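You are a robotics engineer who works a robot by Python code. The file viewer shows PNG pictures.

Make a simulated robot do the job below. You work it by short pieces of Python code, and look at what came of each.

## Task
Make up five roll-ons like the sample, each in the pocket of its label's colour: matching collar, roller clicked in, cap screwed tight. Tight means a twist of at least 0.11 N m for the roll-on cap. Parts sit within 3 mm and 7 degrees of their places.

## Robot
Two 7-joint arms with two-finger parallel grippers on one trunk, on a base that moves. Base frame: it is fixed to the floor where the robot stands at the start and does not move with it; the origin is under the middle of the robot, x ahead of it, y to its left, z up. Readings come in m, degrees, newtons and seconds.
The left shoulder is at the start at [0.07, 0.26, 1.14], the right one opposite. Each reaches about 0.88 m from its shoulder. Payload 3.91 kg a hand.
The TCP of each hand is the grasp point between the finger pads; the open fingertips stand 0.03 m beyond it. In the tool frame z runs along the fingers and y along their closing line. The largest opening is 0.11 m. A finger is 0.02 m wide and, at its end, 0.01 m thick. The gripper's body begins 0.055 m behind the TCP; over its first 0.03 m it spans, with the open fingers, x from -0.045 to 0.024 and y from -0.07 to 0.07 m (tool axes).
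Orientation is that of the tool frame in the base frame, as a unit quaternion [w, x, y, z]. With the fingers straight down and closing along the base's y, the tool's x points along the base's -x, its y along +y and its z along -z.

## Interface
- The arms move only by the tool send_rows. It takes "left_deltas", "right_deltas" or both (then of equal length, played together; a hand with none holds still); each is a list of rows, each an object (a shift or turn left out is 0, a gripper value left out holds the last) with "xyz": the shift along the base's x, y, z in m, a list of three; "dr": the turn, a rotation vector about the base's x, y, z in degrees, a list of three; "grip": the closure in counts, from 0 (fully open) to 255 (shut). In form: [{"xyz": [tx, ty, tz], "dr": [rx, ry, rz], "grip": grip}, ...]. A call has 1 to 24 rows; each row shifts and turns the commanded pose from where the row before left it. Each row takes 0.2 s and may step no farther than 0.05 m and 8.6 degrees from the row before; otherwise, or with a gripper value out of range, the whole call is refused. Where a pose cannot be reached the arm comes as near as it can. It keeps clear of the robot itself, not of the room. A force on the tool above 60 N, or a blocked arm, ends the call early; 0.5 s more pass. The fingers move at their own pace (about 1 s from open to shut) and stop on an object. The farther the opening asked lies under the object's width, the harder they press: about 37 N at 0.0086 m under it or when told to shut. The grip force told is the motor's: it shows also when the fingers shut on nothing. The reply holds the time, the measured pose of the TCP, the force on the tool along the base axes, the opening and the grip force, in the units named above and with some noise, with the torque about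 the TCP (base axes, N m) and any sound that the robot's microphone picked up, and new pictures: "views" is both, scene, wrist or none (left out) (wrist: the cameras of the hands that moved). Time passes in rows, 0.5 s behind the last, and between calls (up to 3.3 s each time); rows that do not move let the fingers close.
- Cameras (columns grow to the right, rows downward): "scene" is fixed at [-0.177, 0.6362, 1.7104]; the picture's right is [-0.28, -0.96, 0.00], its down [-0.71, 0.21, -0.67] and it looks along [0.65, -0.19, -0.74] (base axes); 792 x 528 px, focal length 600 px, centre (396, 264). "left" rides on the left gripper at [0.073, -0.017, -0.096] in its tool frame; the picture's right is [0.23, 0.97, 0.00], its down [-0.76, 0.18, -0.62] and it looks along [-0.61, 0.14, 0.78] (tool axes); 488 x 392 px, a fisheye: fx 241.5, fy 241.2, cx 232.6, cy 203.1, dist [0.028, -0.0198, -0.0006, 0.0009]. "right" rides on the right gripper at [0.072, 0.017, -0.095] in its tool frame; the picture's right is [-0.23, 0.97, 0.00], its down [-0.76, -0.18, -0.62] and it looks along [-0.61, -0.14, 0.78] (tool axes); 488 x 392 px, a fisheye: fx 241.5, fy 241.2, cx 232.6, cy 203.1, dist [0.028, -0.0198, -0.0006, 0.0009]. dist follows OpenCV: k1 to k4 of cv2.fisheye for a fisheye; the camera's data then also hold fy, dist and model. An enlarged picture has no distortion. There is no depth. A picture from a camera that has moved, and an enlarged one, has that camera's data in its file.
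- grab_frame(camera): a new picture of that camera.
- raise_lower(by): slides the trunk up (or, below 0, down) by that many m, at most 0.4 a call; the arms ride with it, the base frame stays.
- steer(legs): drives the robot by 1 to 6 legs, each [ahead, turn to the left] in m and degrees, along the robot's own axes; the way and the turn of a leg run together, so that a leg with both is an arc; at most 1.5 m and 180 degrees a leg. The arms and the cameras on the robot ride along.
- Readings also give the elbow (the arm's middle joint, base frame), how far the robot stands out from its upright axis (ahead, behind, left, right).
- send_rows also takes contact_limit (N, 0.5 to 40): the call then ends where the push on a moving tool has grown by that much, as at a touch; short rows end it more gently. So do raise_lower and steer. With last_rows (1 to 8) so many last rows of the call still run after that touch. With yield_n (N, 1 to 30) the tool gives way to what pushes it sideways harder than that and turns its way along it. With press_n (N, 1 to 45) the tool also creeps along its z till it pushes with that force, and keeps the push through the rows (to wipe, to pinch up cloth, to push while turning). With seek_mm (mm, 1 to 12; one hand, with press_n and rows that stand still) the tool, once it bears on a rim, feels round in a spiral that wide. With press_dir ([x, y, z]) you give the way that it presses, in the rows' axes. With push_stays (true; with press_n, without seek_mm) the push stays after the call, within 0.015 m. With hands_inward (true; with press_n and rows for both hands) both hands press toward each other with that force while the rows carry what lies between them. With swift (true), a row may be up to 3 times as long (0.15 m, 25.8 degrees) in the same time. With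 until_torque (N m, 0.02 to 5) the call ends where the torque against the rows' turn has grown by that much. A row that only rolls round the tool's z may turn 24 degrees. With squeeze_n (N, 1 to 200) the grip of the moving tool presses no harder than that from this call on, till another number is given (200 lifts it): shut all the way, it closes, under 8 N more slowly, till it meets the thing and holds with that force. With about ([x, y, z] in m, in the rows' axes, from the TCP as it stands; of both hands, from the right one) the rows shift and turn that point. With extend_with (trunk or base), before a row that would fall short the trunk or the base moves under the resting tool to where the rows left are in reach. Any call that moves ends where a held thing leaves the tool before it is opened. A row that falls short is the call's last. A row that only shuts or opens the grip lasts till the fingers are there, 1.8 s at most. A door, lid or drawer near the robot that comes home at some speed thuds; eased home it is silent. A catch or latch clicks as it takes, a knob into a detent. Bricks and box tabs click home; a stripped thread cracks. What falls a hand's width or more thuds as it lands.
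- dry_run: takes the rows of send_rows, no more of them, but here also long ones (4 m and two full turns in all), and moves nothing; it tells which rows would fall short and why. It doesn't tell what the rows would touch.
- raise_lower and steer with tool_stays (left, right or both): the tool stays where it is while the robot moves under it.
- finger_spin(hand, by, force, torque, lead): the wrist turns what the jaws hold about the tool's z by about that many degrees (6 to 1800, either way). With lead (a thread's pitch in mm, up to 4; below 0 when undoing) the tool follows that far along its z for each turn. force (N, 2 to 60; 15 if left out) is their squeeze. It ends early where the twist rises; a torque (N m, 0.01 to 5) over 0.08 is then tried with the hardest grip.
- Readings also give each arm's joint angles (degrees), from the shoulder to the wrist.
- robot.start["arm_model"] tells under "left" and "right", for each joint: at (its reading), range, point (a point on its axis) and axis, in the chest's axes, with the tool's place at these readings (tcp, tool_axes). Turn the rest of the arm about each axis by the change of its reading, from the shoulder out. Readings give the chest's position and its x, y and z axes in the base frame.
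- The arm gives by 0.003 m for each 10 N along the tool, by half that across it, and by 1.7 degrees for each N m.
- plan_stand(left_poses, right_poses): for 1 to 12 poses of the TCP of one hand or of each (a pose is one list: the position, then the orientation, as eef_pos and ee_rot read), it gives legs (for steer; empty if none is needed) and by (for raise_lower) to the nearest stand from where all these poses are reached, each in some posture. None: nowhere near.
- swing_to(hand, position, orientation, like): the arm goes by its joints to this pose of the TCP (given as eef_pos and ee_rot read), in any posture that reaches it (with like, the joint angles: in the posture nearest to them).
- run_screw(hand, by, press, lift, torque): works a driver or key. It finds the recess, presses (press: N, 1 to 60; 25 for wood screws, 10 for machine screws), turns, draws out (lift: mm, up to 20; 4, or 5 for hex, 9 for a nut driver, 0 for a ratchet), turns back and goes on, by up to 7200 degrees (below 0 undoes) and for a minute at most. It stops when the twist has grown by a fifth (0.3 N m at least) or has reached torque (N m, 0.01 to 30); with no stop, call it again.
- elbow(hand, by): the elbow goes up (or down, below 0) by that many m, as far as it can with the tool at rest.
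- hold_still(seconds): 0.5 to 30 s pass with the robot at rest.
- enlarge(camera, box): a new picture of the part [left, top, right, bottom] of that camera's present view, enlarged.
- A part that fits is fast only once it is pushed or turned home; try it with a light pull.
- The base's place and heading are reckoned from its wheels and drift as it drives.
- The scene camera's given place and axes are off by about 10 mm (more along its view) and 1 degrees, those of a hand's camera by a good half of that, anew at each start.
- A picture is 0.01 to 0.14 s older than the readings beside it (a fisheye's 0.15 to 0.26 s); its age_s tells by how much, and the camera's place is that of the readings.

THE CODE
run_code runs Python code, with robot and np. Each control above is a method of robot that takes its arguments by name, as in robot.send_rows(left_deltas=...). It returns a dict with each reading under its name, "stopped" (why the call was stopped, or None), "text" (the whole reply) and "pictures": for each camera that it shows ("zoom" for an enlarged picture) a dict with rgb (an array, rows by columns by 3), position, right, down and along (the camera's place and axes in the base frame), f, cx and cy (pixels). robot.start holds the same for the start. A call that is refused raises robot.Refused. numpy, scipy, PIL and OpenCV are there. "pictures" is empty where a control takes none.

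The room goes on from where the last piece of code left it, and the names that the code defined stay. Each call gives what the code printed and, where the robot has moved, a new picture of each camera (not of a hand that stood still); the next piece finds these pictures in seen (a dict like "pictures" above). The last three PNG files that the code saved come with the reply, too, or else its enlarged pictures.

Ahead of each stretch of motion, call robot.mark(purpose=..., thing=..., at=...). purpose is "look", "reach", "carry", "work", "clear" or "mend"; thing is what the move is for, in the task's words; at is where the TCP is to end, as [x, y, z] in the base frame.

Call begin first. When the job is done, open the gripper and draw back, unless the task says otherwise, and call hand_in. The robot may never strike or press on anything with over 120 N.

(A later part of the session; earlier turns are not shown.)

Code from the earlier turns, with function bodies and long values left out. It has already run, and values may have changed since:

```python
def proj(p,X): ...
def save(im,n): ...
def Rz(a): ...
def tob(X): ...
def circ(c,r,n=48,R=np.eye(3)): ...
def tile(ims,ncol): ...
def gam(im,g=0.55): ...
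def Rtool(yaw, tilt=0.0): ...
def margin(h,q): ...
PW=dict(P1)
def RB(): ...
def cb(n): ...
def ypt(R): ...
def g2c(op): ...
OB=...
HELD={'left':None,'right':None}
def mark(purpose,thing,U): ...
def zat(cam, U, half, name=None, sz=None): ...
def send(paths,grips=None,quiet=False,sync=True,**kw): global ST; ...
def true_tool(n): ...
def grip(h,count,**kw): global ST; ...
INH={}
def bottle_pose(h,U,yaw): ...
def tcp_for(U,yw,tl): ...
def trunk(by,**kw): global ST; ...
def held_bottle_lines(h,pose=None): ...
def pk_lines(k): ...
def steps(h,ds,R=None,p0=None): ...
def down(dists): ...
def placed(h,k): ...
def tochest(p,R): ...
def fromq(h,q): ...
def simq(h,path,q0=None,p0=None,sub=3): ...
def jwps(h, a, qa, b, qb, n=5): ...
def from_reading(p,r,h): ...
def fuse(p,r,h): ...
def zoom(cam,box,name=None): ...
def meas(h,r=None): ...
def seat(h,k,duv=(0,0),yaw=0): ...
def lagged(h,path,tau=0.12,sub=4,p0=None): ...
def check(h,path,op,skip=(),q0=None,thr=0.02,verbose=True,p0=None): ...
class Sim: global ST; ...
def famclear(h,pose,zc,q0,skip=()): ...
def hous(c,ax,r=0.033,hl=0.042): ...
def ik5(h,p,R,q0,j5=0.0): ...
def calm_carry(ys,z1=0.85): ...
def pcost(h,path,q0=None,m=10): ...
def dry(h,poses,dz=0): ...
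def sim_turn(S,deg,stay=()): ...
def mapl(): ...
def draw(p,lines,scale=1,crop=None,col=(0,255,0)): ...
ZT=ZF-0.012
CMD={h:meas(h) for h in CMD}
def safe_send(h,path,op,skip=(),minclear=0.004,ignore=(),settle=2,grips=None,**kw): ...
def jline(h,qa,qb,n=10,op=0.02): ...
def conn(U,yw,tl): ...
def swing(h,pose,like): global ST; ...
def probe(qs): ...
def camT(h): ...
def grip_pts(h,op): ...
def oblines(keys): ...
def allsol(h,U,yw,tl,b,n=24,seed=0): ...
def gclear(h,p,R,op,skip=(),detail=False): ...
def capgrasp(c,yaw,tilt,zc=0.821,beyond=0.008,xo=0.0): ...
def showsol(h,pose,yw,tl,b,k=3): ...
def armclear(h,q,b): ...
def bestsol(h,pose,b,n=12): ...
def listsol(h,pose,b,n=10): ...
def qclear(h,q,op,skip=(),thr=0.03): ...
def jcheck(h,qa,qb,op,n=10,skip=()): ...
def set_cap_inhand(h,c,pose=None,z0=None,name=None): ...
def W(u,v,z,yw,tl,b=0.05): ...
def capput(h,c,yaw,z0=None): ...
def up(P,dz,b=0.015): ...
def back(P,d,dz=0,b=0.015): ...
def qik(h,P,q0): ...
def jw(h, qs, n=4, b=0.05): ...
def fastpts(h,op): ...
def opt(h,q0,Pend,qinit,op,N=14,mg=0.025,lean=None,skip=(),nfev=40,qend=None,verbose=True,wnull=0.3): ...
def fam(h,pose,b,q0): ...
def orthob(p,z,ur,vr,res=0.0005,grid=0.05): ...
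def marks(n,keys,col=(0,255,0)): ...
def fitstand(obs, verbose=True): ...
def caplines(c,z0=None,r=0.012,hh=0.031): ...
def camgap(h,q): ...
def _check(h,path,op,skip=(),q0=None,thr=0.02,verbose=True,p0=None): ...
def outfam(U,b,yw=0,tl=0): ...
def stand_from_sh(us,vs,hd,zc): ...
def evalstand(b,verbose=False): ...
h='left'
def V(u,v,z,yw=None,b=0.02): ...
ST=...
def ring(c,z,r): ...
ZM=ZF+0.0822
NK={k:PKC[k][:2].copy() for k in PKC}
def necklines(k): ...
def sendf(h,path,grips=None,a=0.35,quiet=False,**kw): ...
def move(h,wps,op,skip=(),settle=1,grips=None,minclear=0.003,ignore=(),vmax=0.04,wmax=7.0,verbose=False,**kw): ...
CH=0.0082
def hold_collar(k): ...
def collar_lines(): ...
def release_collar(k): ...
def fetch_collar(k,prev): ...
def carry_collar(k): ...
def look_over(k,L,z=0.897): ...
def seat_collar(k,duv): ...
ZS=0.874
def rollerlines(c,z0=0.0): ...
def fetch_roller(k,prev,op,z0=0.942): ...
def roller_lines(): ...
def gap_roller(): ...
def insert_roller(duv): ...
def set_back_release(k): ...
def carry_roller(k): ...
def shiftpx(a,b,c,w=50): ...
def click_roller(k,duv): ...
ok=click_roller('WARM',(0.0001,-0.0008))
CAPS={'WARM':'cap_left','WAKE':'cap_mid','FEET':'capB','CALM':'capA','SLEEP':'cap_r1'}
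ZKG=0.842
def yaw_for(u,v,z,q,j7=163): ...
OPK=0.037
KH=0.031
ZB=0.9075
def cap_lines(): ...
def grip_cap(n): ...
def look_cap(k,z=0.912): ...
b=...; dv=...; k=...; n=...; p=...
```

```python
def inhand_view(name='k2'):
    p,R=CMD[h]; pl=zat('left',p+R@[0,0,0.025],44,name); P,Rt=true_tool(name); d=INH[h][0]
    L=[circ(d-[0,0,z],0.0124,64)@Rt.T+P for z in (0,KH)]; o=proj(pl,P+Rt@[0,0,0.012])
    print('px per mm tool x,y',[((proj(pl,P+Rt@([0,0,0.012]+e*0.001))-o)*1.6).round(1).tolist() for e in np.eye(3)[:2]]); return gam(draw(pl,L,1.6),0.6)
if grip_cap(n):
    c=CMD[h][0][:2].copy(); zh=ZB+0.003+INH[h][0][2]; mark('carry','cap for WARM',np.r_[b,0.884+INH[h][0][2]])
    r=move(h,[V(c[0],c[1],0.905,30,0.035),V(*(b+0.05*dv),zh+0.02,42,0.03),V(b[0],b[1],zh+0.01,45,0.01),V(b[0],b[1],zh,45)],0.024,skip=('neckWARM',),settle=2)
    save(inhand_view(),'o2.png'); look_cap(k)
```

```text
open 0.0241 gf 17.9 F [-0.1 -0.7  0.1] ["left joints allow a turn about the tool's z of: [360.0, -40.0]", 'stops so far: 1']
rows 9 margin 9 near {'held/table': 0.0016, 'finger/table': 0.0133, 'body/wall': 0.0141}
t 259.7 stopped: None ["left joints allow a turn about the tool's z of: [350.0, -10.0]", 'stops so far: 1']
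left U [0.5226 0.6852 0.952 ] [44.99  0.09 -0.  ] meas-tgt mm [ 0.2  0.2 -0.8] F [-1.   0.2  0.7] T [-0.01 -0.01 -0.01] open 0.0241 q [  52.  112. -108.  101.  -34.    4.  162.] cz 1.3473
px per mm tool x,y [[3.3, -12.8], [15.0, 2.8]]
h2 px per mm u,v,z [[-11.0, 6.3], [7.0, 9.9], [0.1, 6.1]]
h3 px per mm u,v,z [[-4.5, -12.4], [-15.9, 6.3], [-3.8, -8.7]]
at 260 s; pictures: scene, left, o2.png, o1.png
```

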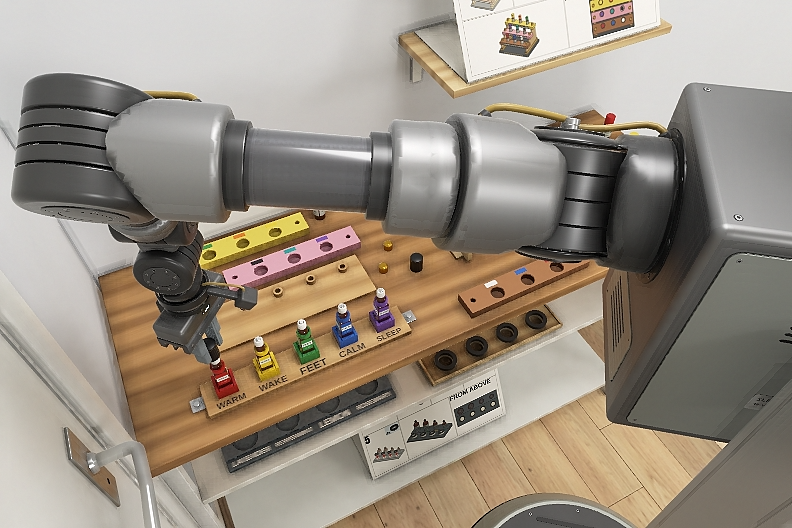

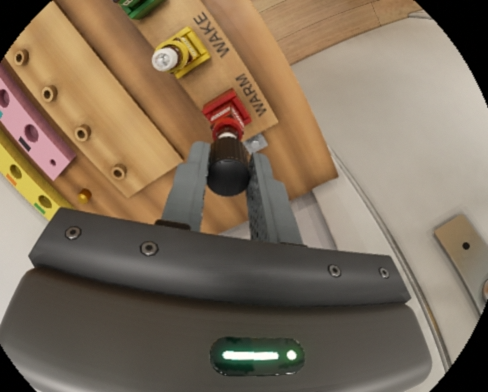

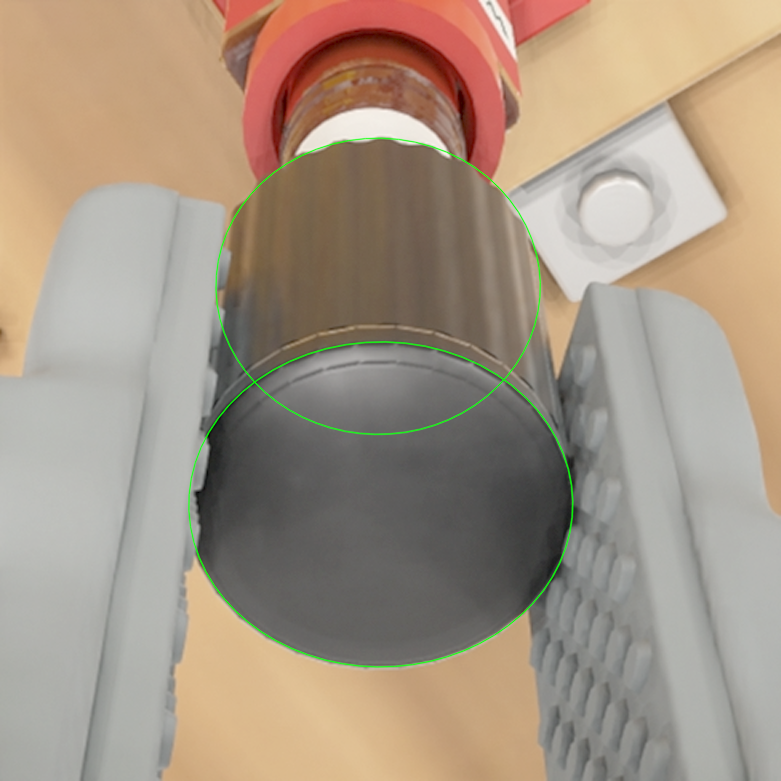

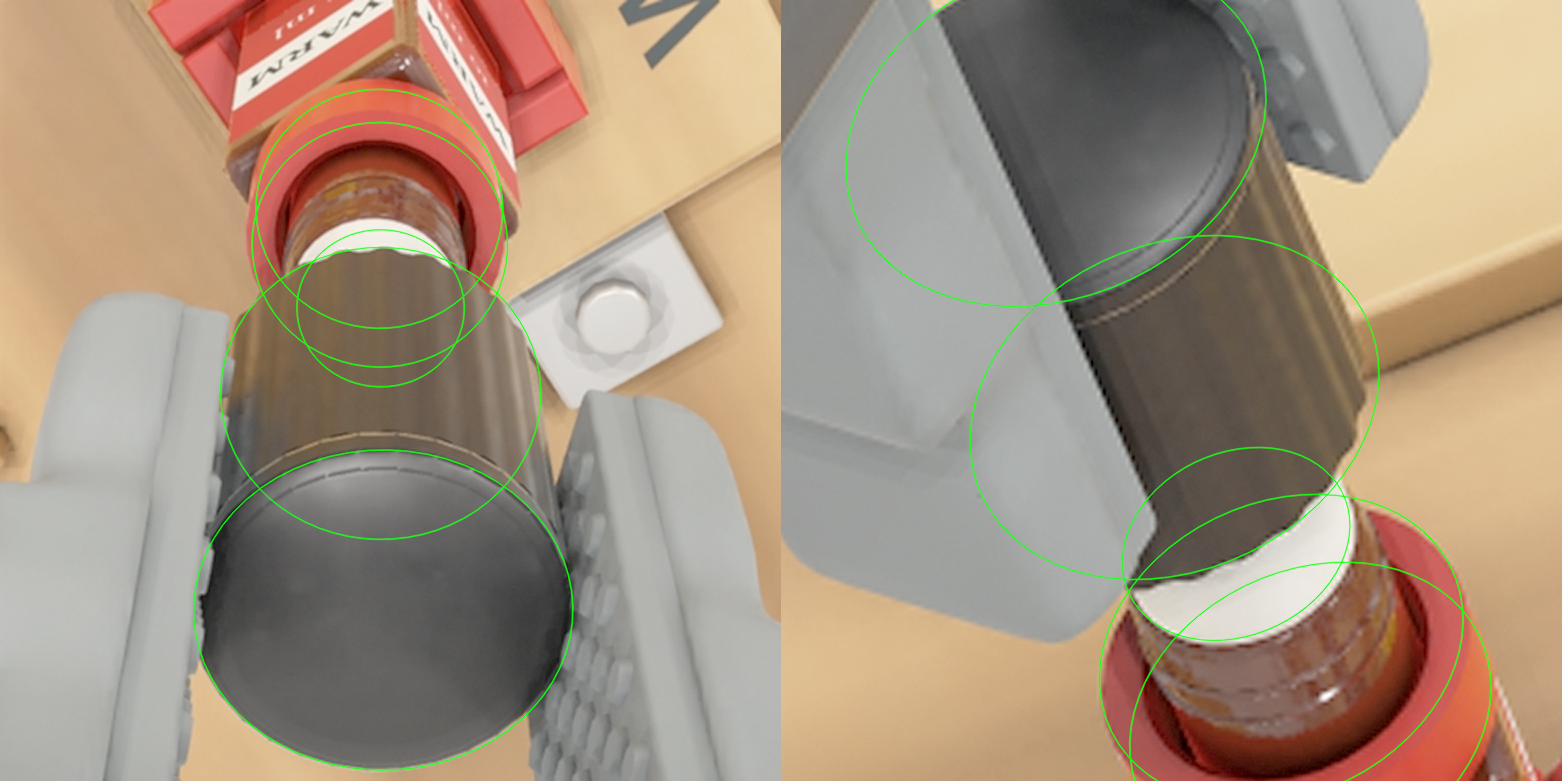

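```python
def capz(): return round(CMD[h][0][2]-INH[h][0][2],4)
r=sendf(h,steps(h,[[-0.0003,-0.0009,-0.002]]+down([0.004]*3+[0.002]*3+[0.001]*8)),contact_limit=3); print('cap bottom',capz()); look_cap(k,0.895)
```

```text
t 262.6 stopped: stopped in row 12 (left hand): the force on the tool changed by as much as was asked; the commanded pose now lies on the row's line, as far along as the tool got ["left joints allow a turn about the tool's z of: [350.0, -10.0]", 'stops so far: 1', "stopped in row 12 (left hand): the force on the tool changed by as much as was asked; the commanded pose now lies on the row's line, as far along as the tool got"]
left U [0.522  0.6845 0.9312] [44.96  0.13  0.  ] meas-tgt mm [-0.6  0.6  7.2] F [0.3 0.  1.2] T [-0.02  0.    0.  ] open 0.0241 q [  52.  109. -113.   99.  -30.    3.  163.] cz 1.3472
cap bottom 0.8894
h2 px per mm u,v,z [[-11.1, 6.4], [7.2, 10.0], [0.0, 6.4]]
h3 px per mm u,v,z [[-4.4, -12.3], [-15.7, 6.2], [-3.7, -8.5]]
at 263 s; pictures: scene, left, o1.png
```

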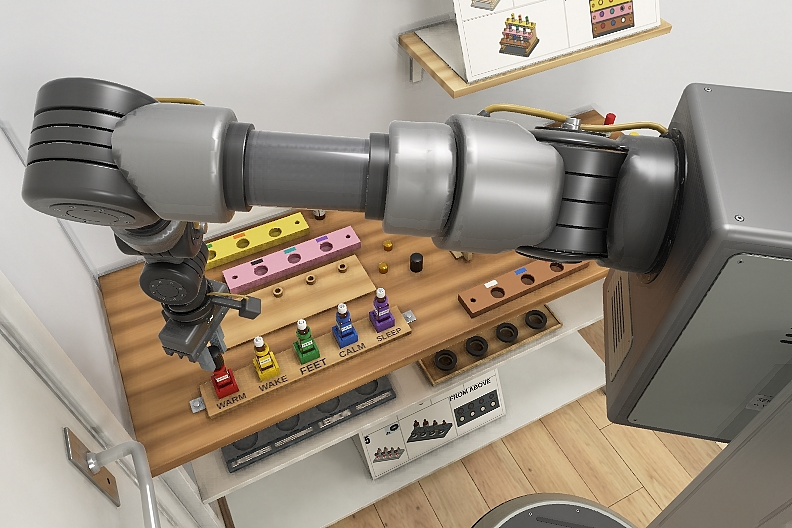

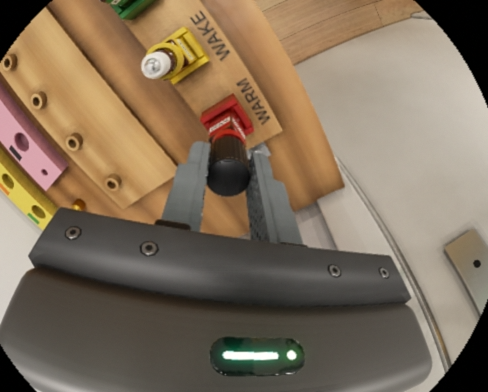

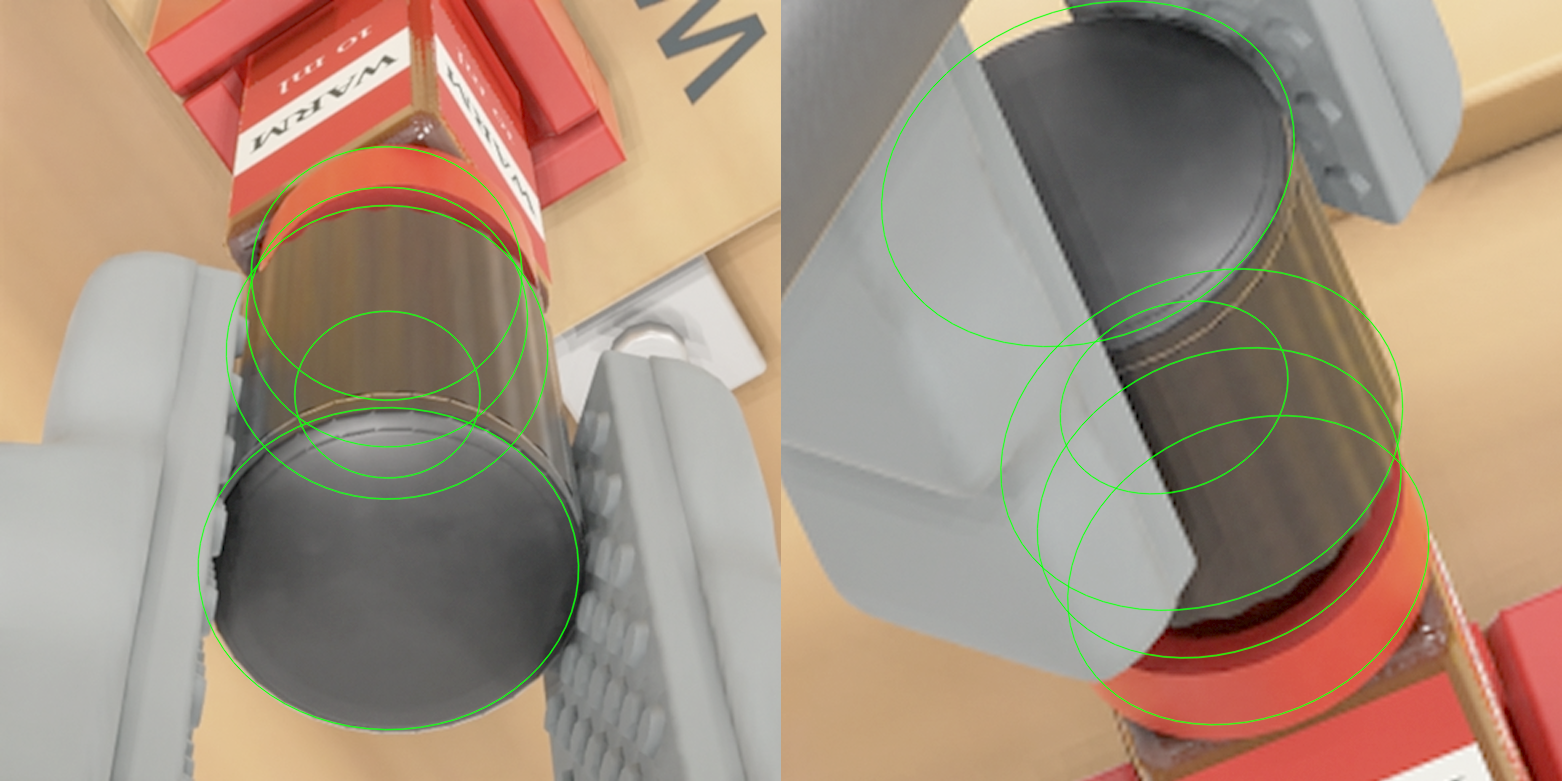

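```python
def rollpath(degs):
    p,R=CMD[h]; out=[]; a=0
    for d in degs: a+=d; out.append((p,Rz(np.radians(-a))@R))
    return out
def yawof(R): return ypt(R)[0]
def screw(degs,until,press=4,**kw):
    path=rollpath(degs); q,w=check(h,path,0.024,skip=('neck'+k,'ring'+k,'in'+k),verbose=False); j0=ST['left_joint angles'][6]
    print('sim end q',q.round(0),{a[0]+'/'+a[1]:float(v[0]) for a,v in w.items()})
    if margin(h,q)<3 or any(v[0]<0.005 for v in w.values()): print('NOT SENT'); return None
    y0=yawof(CMD[h][1]); p0=CMD[h][0].copy()
    r=send({h:path},quiet=True,until_torque=until,press_n=press,**kw); p,R=CMD[h]; y=yawof(R)
    CMD[h]=(np.r_[p0[:2]+0.3*(p[:2]-p0[:2]),p[2]],Rtool(y,0))
    print('J7',j0,'->',ST['left_joint angles'][6],'yaw',y0,'->',y,'cap bottom',capz(),'dxy',((p-p0)[:2]*1000).round(1),'F',(RB().T@r['left_ft_force']).round(1),'T',r['left_torque'],'open',r['left_opening'],'gf',r['left_grip_force'],'q',np.round(r['left_joint angles'])); return r
mark('work','cap on WARM',CMD[h][0]-[0,0,0.004])
r=screw([8]+[13]*23,0.09,squeeze_n=15)
print(r['text'][-400:])
```

```text
sim end q [  10.  106.  -90.  100.  -10.    6. -135.] {}
t 267.8 stopped: None ["left joints allow a turn about the tool's z of: [40.0, -320.0]", 'stops so far: 1']
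J7 162.7 -> -133.4 yaw 44.96 -> 98.18 cap bottom 0.8863 dxy [-0.1  0.3] F [0.1 0.4 3. ] T [0.03, 0.02, 0.02] open 0.0241 gf 17.6 q [   3.  106.  -86.  100.   -7.    6. -133.]
9, -0.6, -56.4, 33.0]
right_elbow: [-0.2011, -0.1666, 0.9965]
left joints allow a turn about the tool's z of: [40.0, -320.0]
trunk travel left (down, up): [-0.858, 0.082]
robot x, y, heading: [-0.0365, 0.1961, -27.9]
stands out: [0.457, 0.284, 0.754, 0.47]
chest position: [-0.0352, 0.1922, 1.3487]
chest axes: [[0.8848, -0.466, -0.0001], [0.466, 0.8848, 0.0002], [0.0, -0.0003, 1.0]]
stops so far: 1
at 268 s; pictures: scene, left
```

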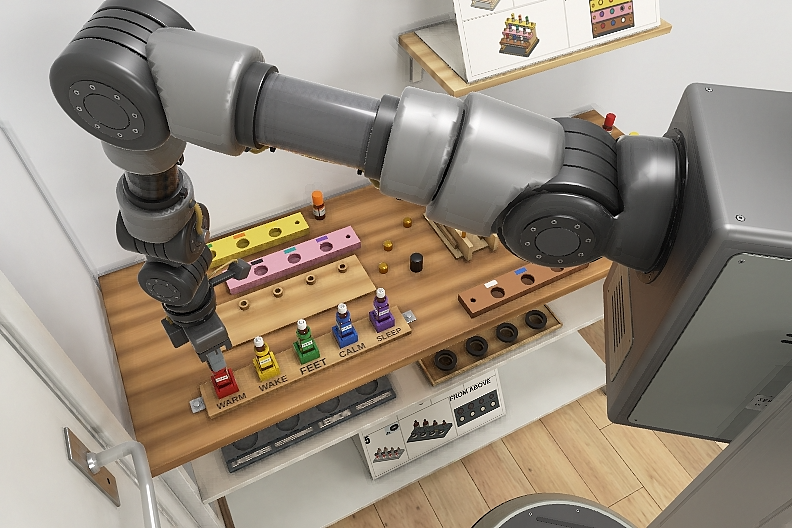

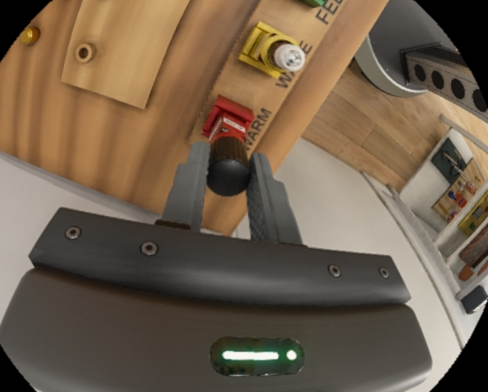

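```python
look_cap(k,0.888)
ps=zat('right',tob(PW['samp_cap'])-[0,0,0.03],22,'m1'); p2=cb('f2'); sc=tob(PW['samp_cap'])
save(tile([gam(draw(ps,[],2),0.6),gam(draw(p2,[],2),0.6)],2),'o2.png'); print(sc)
```

```text
h2 px per mm u,v,z [[-12.1, -4.2], [-4.5, 10.9], [0.0, 6.1]]
h3 px per mm u,v,z [[-4.4, -12.3], [-15.6, 6.2], [-3.6, -8.4]]
[ 0.5414 -0.1455  0.9255]
at 268 s; pictures: o1.png, o2.png
```

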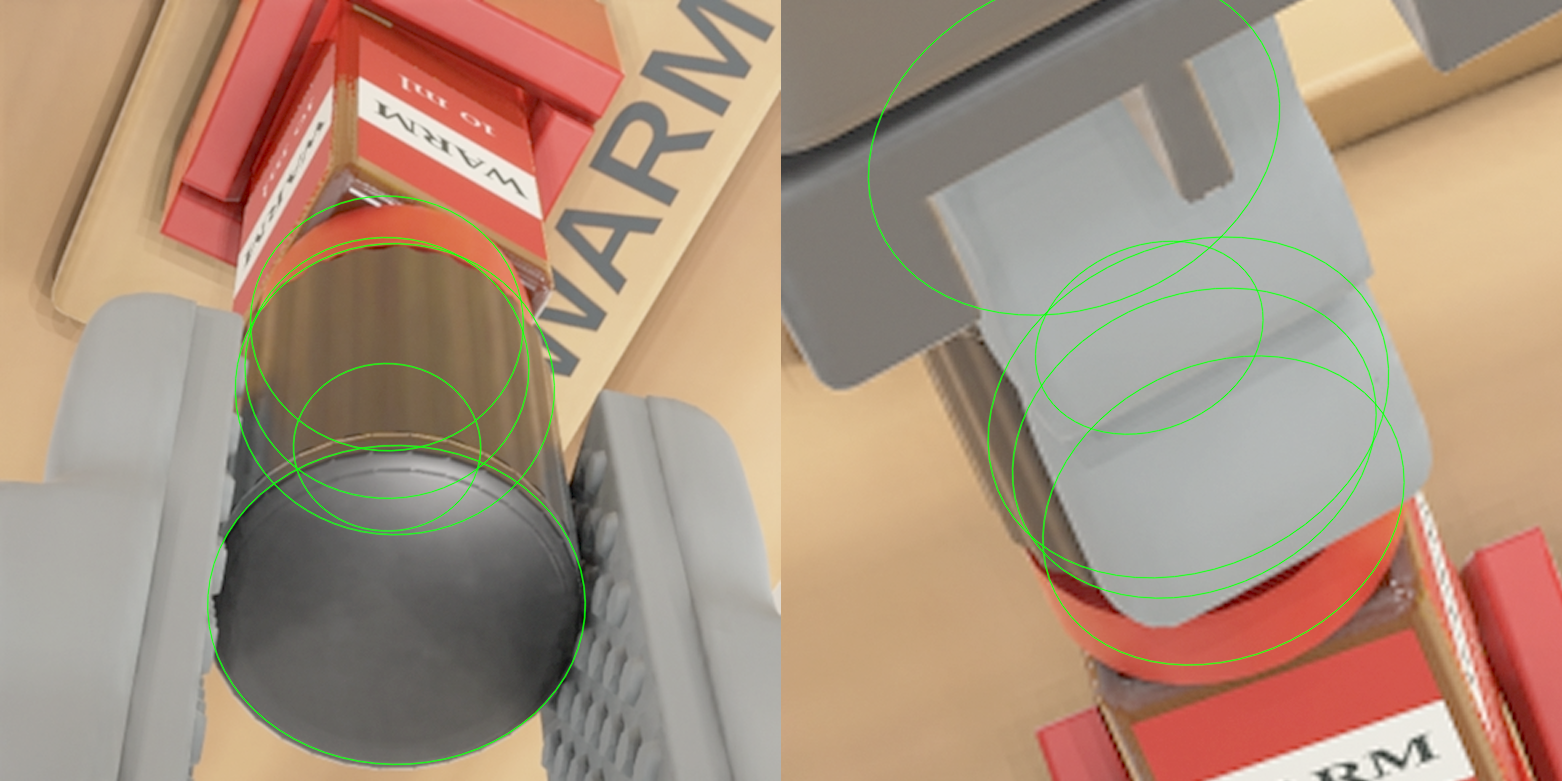

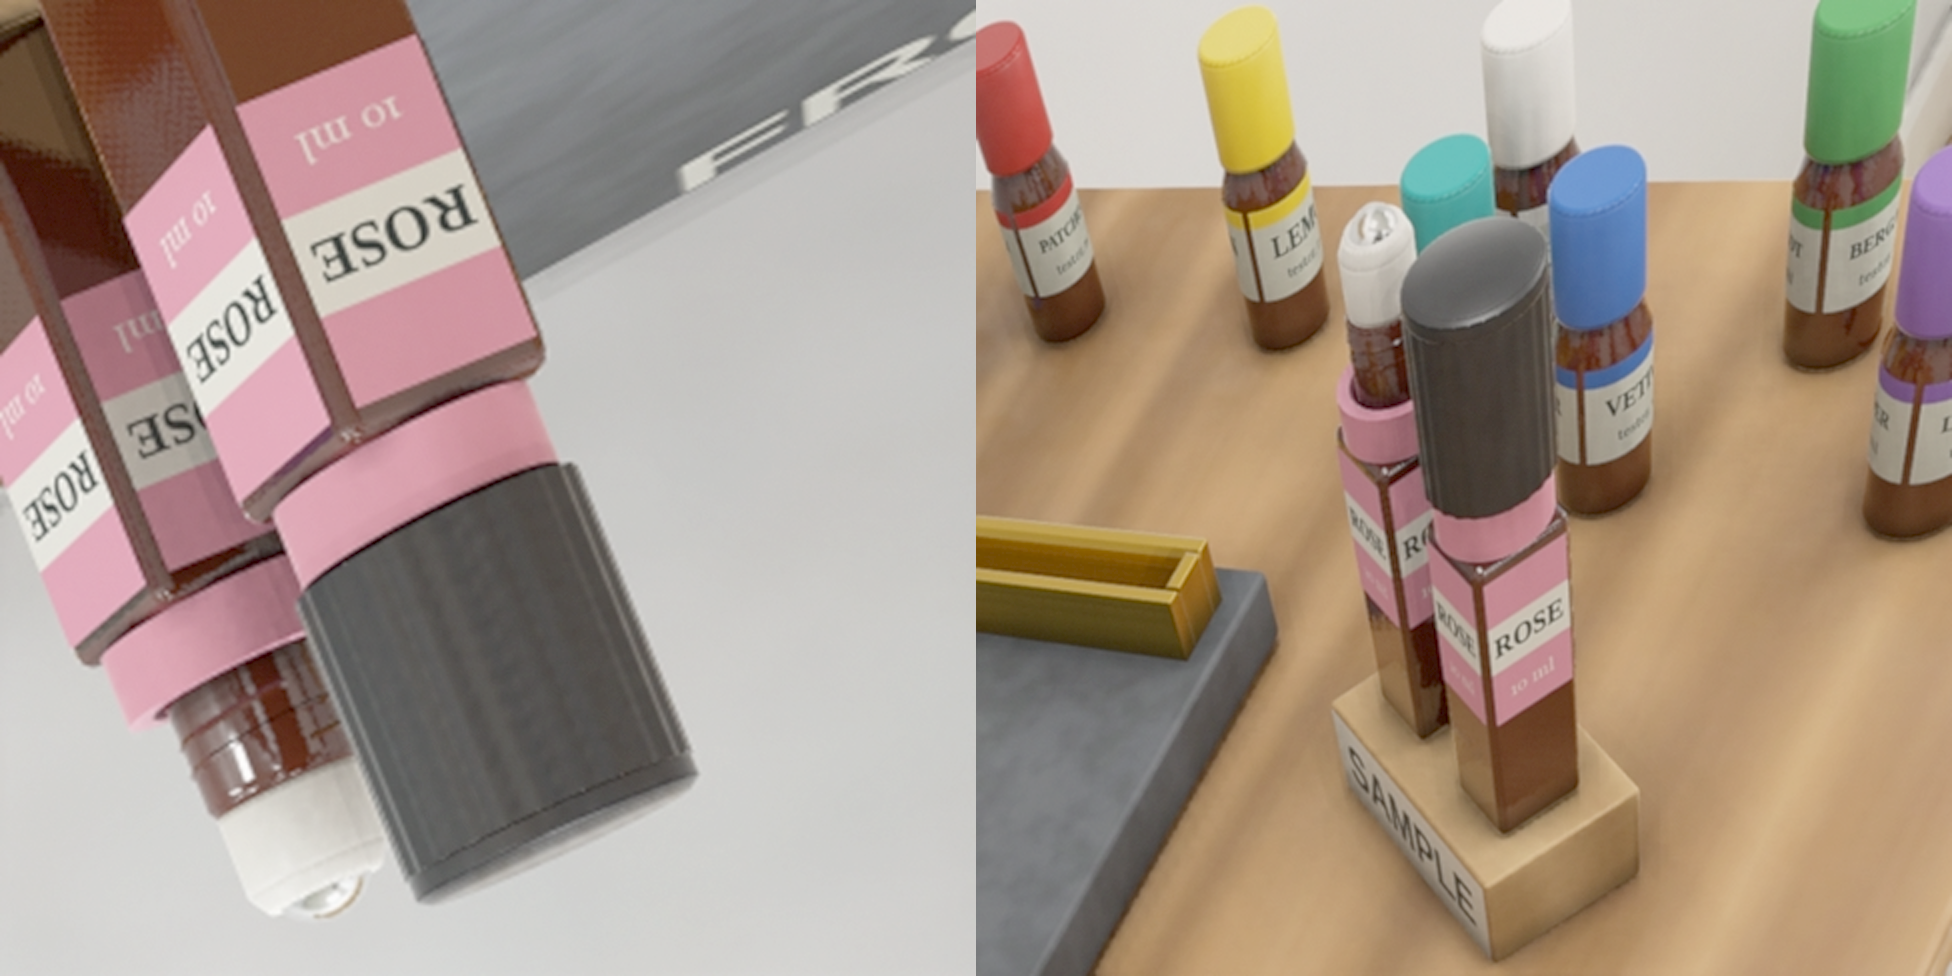

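```python
def rewind(j7=166,sq=15,dz=0.0):
    p,R=CMD[h]; q0=np.array(ST['left_joint angles']); tot=j7-q0[6]
    for it in range(2):
        n=int(np.ceil(tot/23.5))+1; w=np.r_[0.5,np.ones(n-2),0.5]; path=rollpath(-tot*w/w.sum()); q=simq(h,path)[-1]
        if it==0: tot+=j7-q[6]
    q,wo=check(h,path,0.033,skip=('neck'+k,'ring'+k,'in'+k),verbose=False); print('rewind',round(tot),'sim',q.round(0),{a[0]+'/'+a[1]:float(v[0]) for a,v in wo.items()})
    if any(v[0]<0.005 for v in wo.values()): print('NOT SENT'); return None
    grip(h,g2c(0.033)); r=sendf(h,path,a=0.2)
    if r['stopped']: return None
    grip(h,255,squeeze_n=sq); return r
r=rewind()
if r: r=screw([8]+[14]*23,0.08)
```

```text
rewind 308 sim [  43.  107. -109.   99.  -25.    5.  166.] {}
open 0.0329 gf 0.1 F [1.  0.  0.2] ["left joints allow a turn about the tool's z of: [40.0, -320.0]", 'stops so far: 1']
t 272.0 stopped: None ["left joints allow a turn about the tool's z of: [350.0, -10.0]", 'stops so far: 1']
left U [0.5222 0.6846 0.9279] [45.9   0.04  0.02] meas-tgt mm [ 0.9  0.1 -0.8] F [-0.5 -0.3  0.1] T [-0.03  0.01  0.01] open 0.0329 q [  42.  107. -108.   99.  -25.    4.  166.] cz 1.3488
open 0.0241 gf 14.8 F [-0.3  0.4  0.7] ["left joints allow a turn about the tool's z of: [350.0, -10.0]", 'stops so far: 1']
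sim end q [  -1.  106.  -84.   99.   -5.    6. -155.] {}
t 278.5 stopped: None ["left joints allow a turn about the tool's z of: [20.0, -330.0]", 'stops so far: 1']
J7 166.3 -> -154.1 yaw 45.9 -> 75.66 cap bottom 0.8833 dxy [-0.2 -0.2] F [0.2 1.4 4. ] T [0.01, 0.02, 0.01] open 0.0241 gf 14.3 q [  -7.  105.  -80.   99.   -2.    6. -154.]
at 279 s; pictures: scene, left
```

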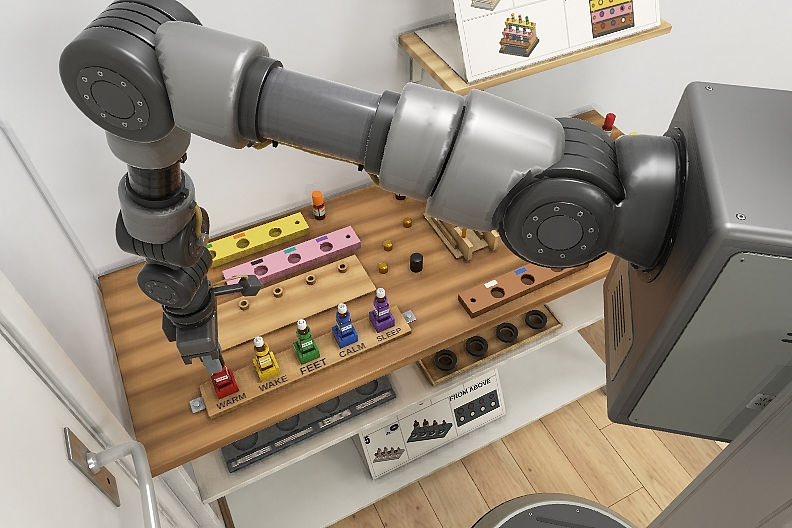

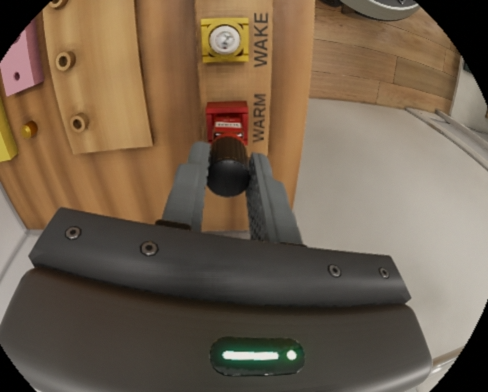

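```python
look_cap(k,0.888)
```

```text
h2 px per mm u,v,z [[-13.2, 0.4], [0.5, 11.8], [0.0, 6.3]]
h3 px per mm u,v,z [[-4.4, -12.3], [-15.6, 6.2], [-3.6, -8.4]]
at 279 s; pictures: o1.png
```

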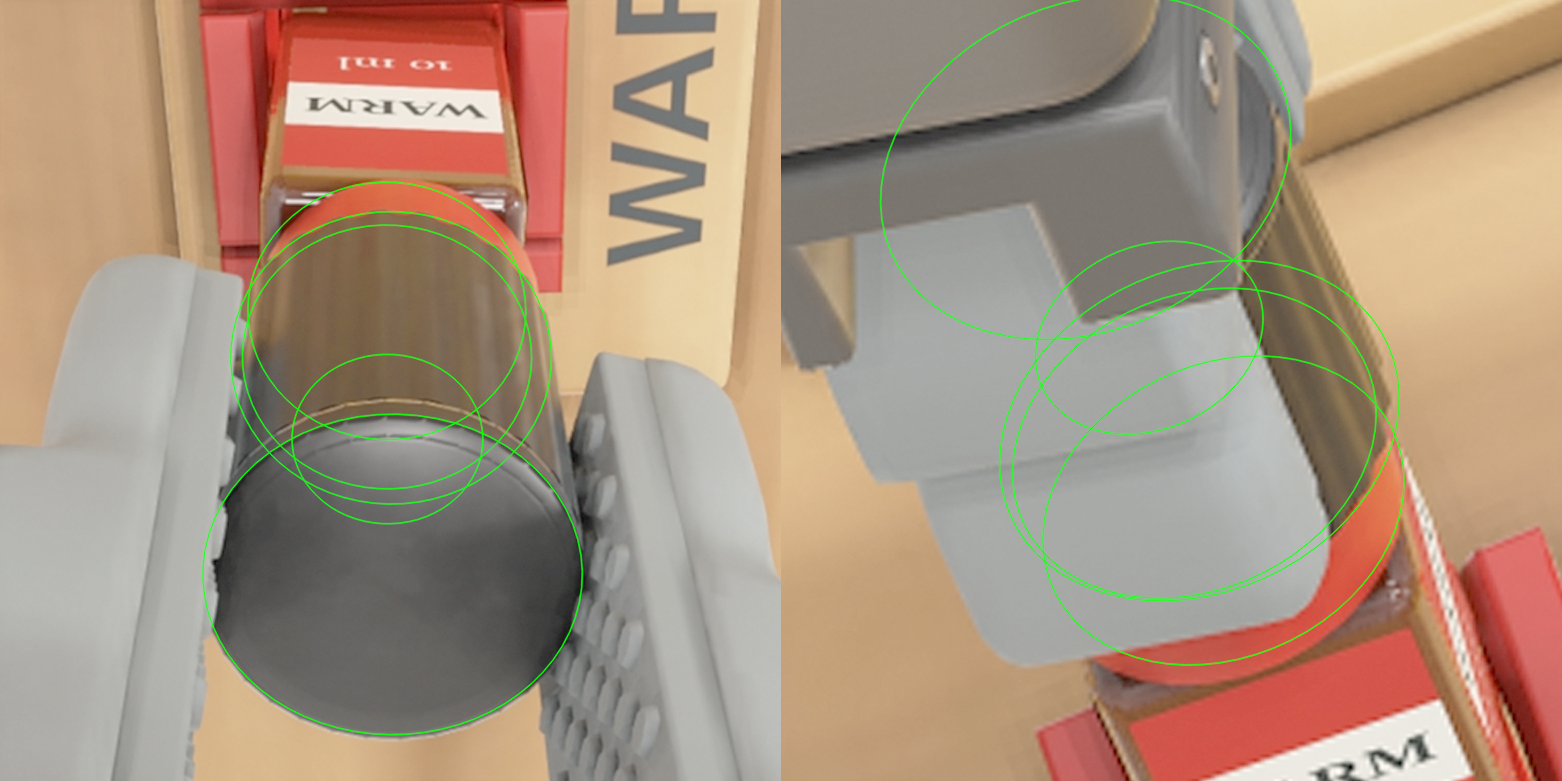

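```python
r=rewind(60,sq=15)
if r: r=screw([5]+[8]*23,0.08)
print([l for l in r['text'].split('\n') if not l.startswith(('right_','chest'))])
```

```text
rewind 220 sim [ 21. 105. -97.  99. -15.   6.  60.] {}
open 0.0327 gf 0.1 F [-0.1  0.  -0.8] ["left joints allow a turn about the tool's z of: [20.0, -330.0]", 'stops so far: 1']
t 281.9 stopped: None ["left joints allow a turn about the tool's z of: [240.0, -120.0]", 'stops so far: 1']
left U [0.5222 0.6845 0.9247] [-64.77   0.02   0.03] meas-tgt mm [ 0.1 -0.4 -1.8] F [-0.1 -0.3  0.2] T [ 0.01 -0.   -0.01] open 0.0327 q [ 20. 105. -96.  99. -14.   6.  60.] cz 1.3458
open 0.0245 gf 12.5 F [ 0.1 -0.4  1. ] ["left joints allow a turn about the tool's z of: [240.0, -120.0]", 'stops so far: 1']
sim end q [  -5.  106.  -82.   99.   -3.    7. -124.] {}
t 285.4 stopped: stopped in row 11 (left hand): the torque grew by the amount asked; the commanded pose is now the measured one ["left joints allow a turn about the tool's z of: [170.0, -180.0]", 'stops so far: 1', 'stopped in row 11 (left hand): the torque grew by the amount asked; the commanded pose is now the measured one']
J7 60.3 -> -7.2 yaw -64.77 -> -134.09 cap bottom 0.8806 dxy [-0.7  0.7] F [ 0.5 -0.6  0.4] T [-0.06, -0.05, 0.0] open 0.0244 gf 12.0 q [ 10. 105. -90.  99. -10.   7.  -7.]
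['t: 285.4', 'left_eef_pos: [0.3744, 0.7651, 0.9224]', 'left_ee_rot: [0.002, 0.882, 0.471, -0.003]', 'left_ft_force: [0.6, -0.5, 0.4]', 'left_torque: [-0.06, -0.05, 0.0]', 'left_opening: 0.0244', 'left_grip_force: 12.0', 'left_joint angles: [9.8, 105.1, -90.2, 98.7, -9.8, 6.6, -7.2]', 'left_elbow: [0.309, 0.7258, 1.4124]', "left joints allow a turn about the tool's z of: [170.0, -180.0]", 'trunk travel left (down, up): [-0.856, 0.084]', 'robot x, y, heading: [-0.0365, 0.1961, -27.9]', 'stands out: [0.457, 0.284, 0.8, 0.47]', 'stops so far: 1', 'stopped in row 11 (left hand): the torque grew by the amount asked; the commanded pose is now the measured one']
at 285 s; pictures: scene, left
```

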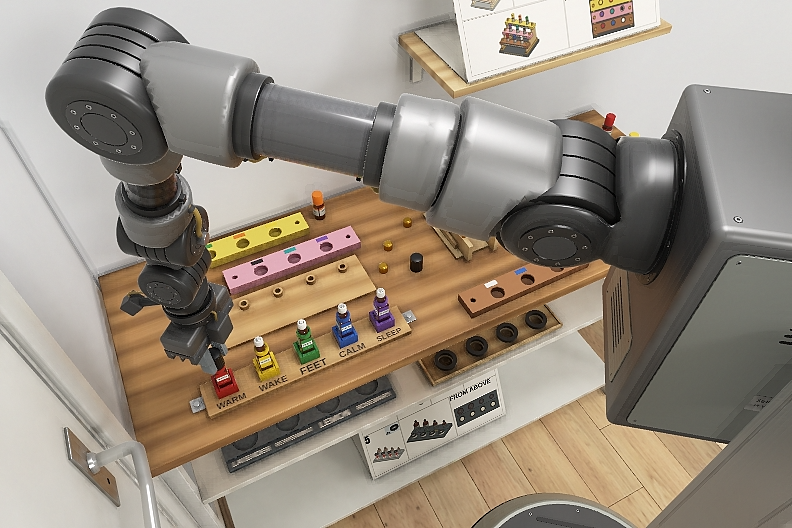

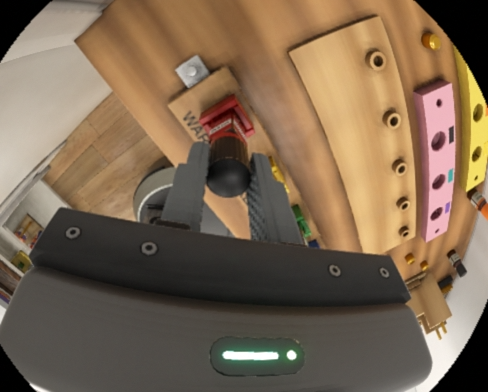

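```python
def snug(degs,until,sq=25):
    path=rollpath(degs); y0=yawof(CMD[h][1]); p0=CMD[h][0].copy(); j0=ST['left_joint angles'][6]
    r=send({h:path},{h:{0:255}},quiet=True,until_torque=until,squeeze_n=sq); p,R=CMD[h]
    CMD[h]=(np.r_[p0[:2]+0.3*(p[:2]-p0[:2]),p[2]],Rtool(yawof(R),0)) if r['stopped'] else path[-1]
    print('J7',j0,'->',ST['left_joint angles'][6],'yaw',y0,'->',yawof(R),'cap bottom',capz(),'F',(RB().T@r['left_ft_force']).round(1),'T',r['left_torque'],'open',r['left_opening'],'gf',r['left_grip_force']); return r
r=snug([0,1.5,1.5,1.5,1.5,0,0,0],0.22)
print([l for l in r['text'].split('\n') if not l.startswith(('right_','chest'))])
```

```text
t 287.9 stopped: None ["left joints allow a turn about the tool's z of: [160.0, -190.0]", 'stops so far: 1']
J7 -7.2 -> -12.7 yaw -134.09 -> -139.8 cap bottom 0.8806 F [-0.5 -0.   0.2] T [0.01, 0.03, 0.14] open 0.024 gf 21.6
['t: 287.9', 'left_eef_pos: [0.3743, 0.7655, 0.9224]', 'left_ee_rot: [0.001, 0.905, 0.426, -0.005]', 'left_ft_force: [-0.5, -0.1, 0.2]', 'left_mean force: [-0.6, -0.33, 0.08]', 'left_torque: [0.01, 0.03, 0.14]', 'left_opening: 0.024', 'left_grip_force: 21.6', 'left_joint angles: [9.0, 105.0, -89.6, 98.6, -9.6, 6.8, -12.7]', 'left_elbow: [0.3138, 0.7245, 1.4115]', "left joints allow a turn about the tool's z of: [160.0, -190.0]", 'trunk travel left (down, up): [-0.856, 0.084]', 'robot x, y, heading: [-0.0365, 0.1961, -27.9]', 'stands out: [0.457, 0.284, 0.8, 0.47]', 'stops so far: 1']
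at 288 s; pictures: scene, left
```

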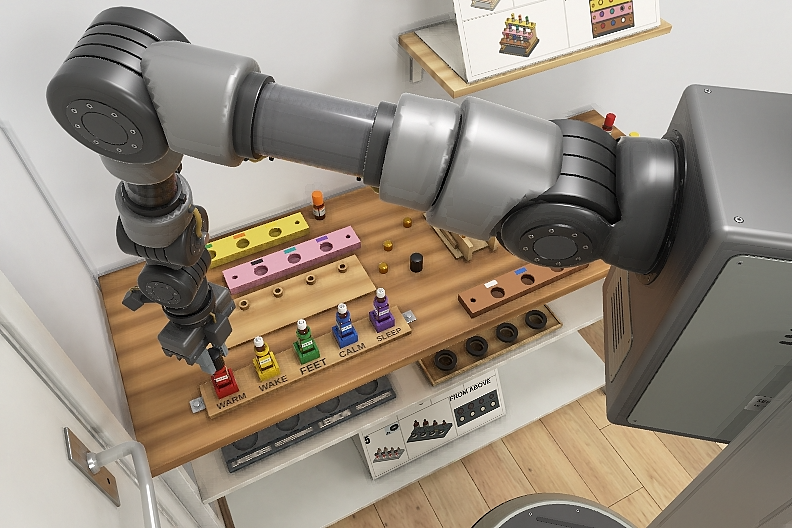

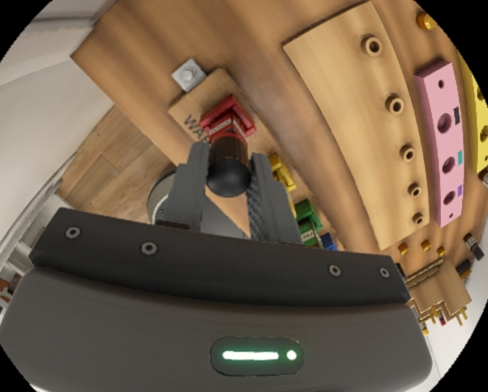

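```python
def snug(degs,until,sq=25,first=False):
    path=rollpath(degs); y0=yawof(CMD[h][1]); p0=CMD[h][0].copy(); j0=ST['left_joint angles'][6]
    r=send({h:path},{h:{0:255}} if first else None,quiet=True,until_torque=until,squeeze_n=sq); p,R=CMD[h]
    CMD[h]=(np.r_[p0[:2]+0.3*(p[:2]-p0[:2]),p[2]],Rtool(yawof(R),0)) if r['stopped'] else path[-1]
    print('J7',j0,'->',ST['left_joint angles'][6],'yaw',y0,'->',yawof(R),'cap bottom',capz(),'F',(RB().T@r['left_ft_force']).round(1),'T',r['left_torque'],'open',r['left_opening'],'gf',r['left_grip_force']); return r
pa=zat('left',CMD[h][0]-[0,0,0.03],44,'s1')
r=snug([2,2,0,0],0.15)
pb=zat('left',CMD[h][0]-[0,0,0.03],44,'s2'); save(tile([gam(draw(pa,[],1.6),0.5),gam(draw(pb,[],1.6),0.5)],2),'o1.png')
```

```text
t 288.8 stopped: None ["left joints allow a turn about the tool's z of: [160.0, -190.0]", 'stops so far: 1']
J7 -12.7 -> -16.5 yaw -140.09 -> -143.66 cap bottom 0.8806 F [-1.1 -1.   0.8] T [0.0, 0.02, 0.17] open 0.024 gf 21.6
at 289 s; pictures: scene, left, o1.png
```

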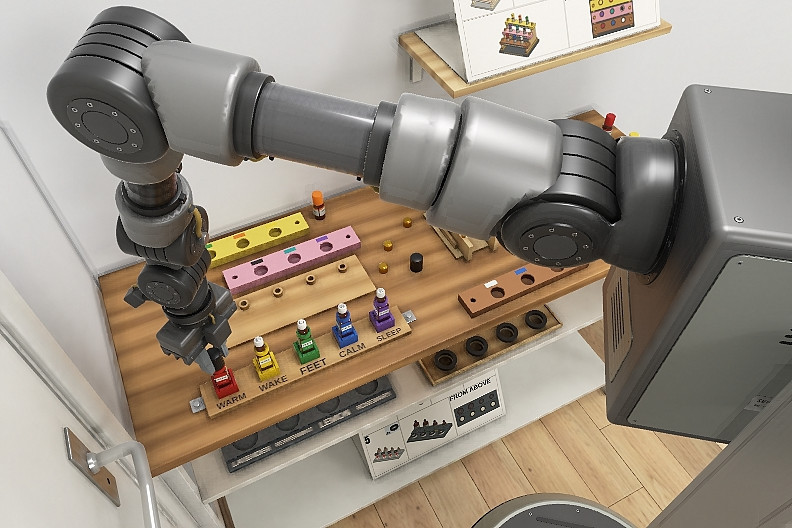

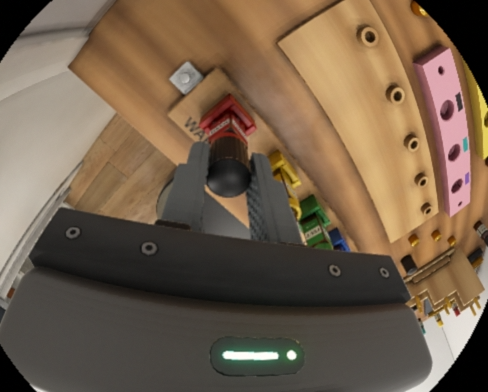

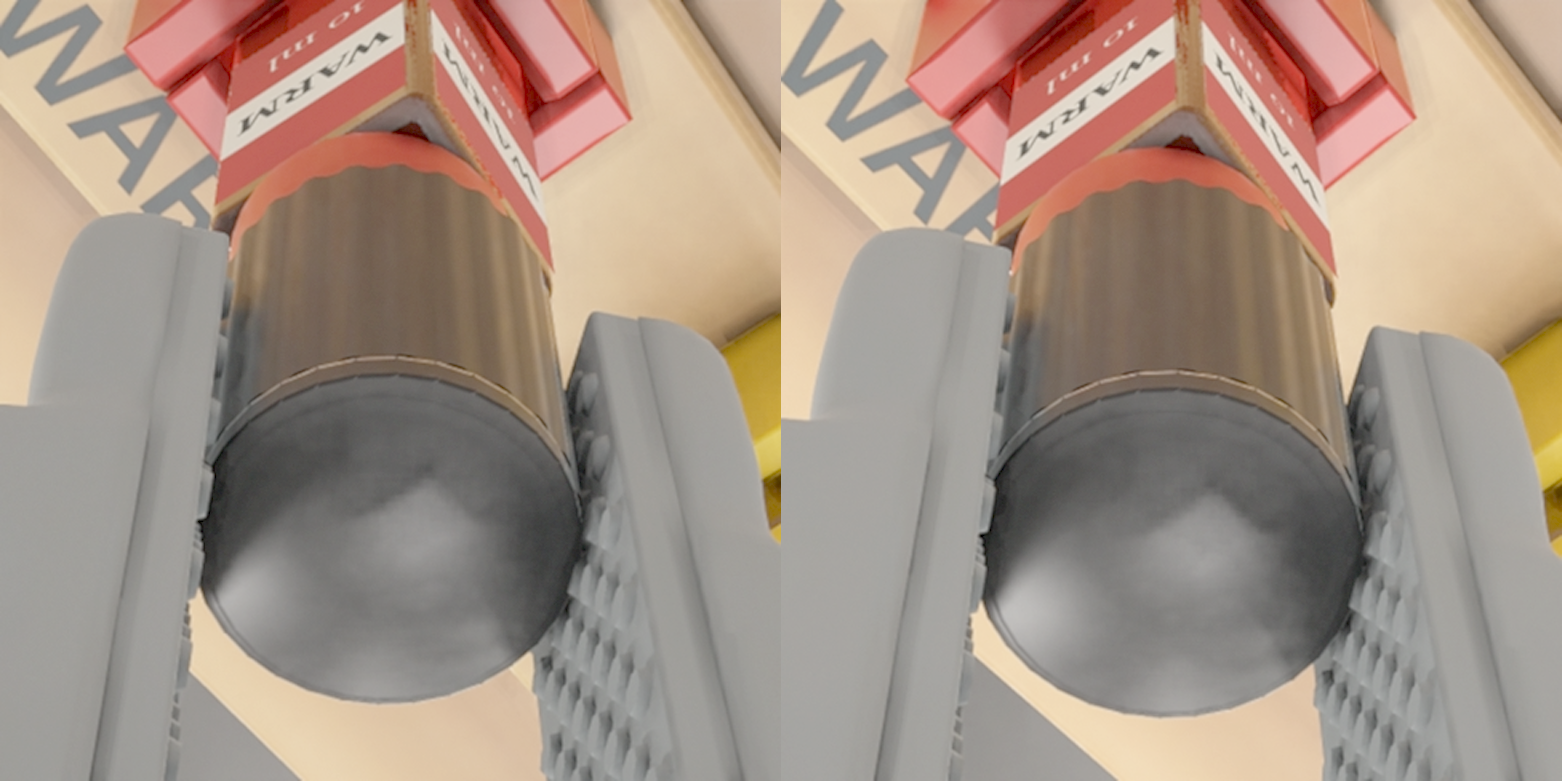

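```python
def release_cap(k):
    HELD[h]=None; OB['neck'+k]=('c',NK[k].copy(),0.0125,0.914); mark('clear','cap on '+k,CMD[h][0]+[0,0,0.04]); grip(h,g2c(OPK))
TQ={'WARM':0.17}
prev='WARM'; k='WAKE'; n=CAPS[k]; c=OB[n][1]; p=CMD[h][0]; y0=yawof(CMD[h][1]); b=NK[k]; dv=c-p[:2]; dv/=np.linalg.norm(dv)
release_cap(prev); mark('reach','cap for '+k,np.r_[c,ZKG])
r=move(h,[V(p[0],p[1],0.962,y0+6,0.012),V(p[0]+0.05,p[1]-0.06,0.965,y0+20,0.04),V(*(c-0.03*dv),0.905,-88,0.04),V(c[0],c[1],0.875,-85,0.015),V(c[0],c[1],ZKG,-85)],OPK,skip=(n,),vmax=0.045,verbose=True)
if r and not r['stopped'] and grip_cap(n):
    c=CMD[h][0][:2].copy(); zh=ZB+0.003+INH[h][0][2]; b=NK[k]+[-0.0003,-0.0004]; mark('carry','cap for '+k,np.r_[b,0.889+INH[h][0][2]]); dv=c-b; dv/=np.linalg.norm(dv)
    r=move(h,[V(c[0],c[1],0.90,-80,0.035),V(b[0]+0.045,b[1]-0.06,zh+0.022,-15,0.04),V(b[0],b[1],zh+0.012,0,0.012),V(b[0],b[1],zh,0)],0.024,skip=('neck'+k,),settle=2,vmax=0.045,verbose=True)
    save(inhand_view(),'o2.png'); look_cap(k)
```

```text
open 0.0369 gf 0.1 F [ 0.3 -0.6  0.2] ["left joints allow a turn about the tool's z of: [160.0, -190.0]", 'stops so far: 1']
left rows 14 ik err 0.0002 joint margin 1 10 [ 36.  64. -51. 103. -83. -23.  69.] end q [ 36.  54. -55.  90. -77. -28.  65.] max dq [ 6.  8.  7.  6. 10.  5.  9.] elbow [0.535 0.49  1.161] 
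  near: {'finger/neckWARM': (0.006, 0), 'finger/table': (0.0122, 13)}
  with lag: {'finger/neckWARM': (0.0025, 1.25), 'finger/ringWARM': (0.0134, 0.0)}
rows 14 margin 1 near {'finger/neckWARM': 0.0025, 'finger/table': 0.0122, 'finger/ringWARM': 0.0134}
NOT SENT {('finger', 'neckWARM'): (np.float64(0.0025), 5)} every row is in reach
at 289 s; pictures: scene, left
```

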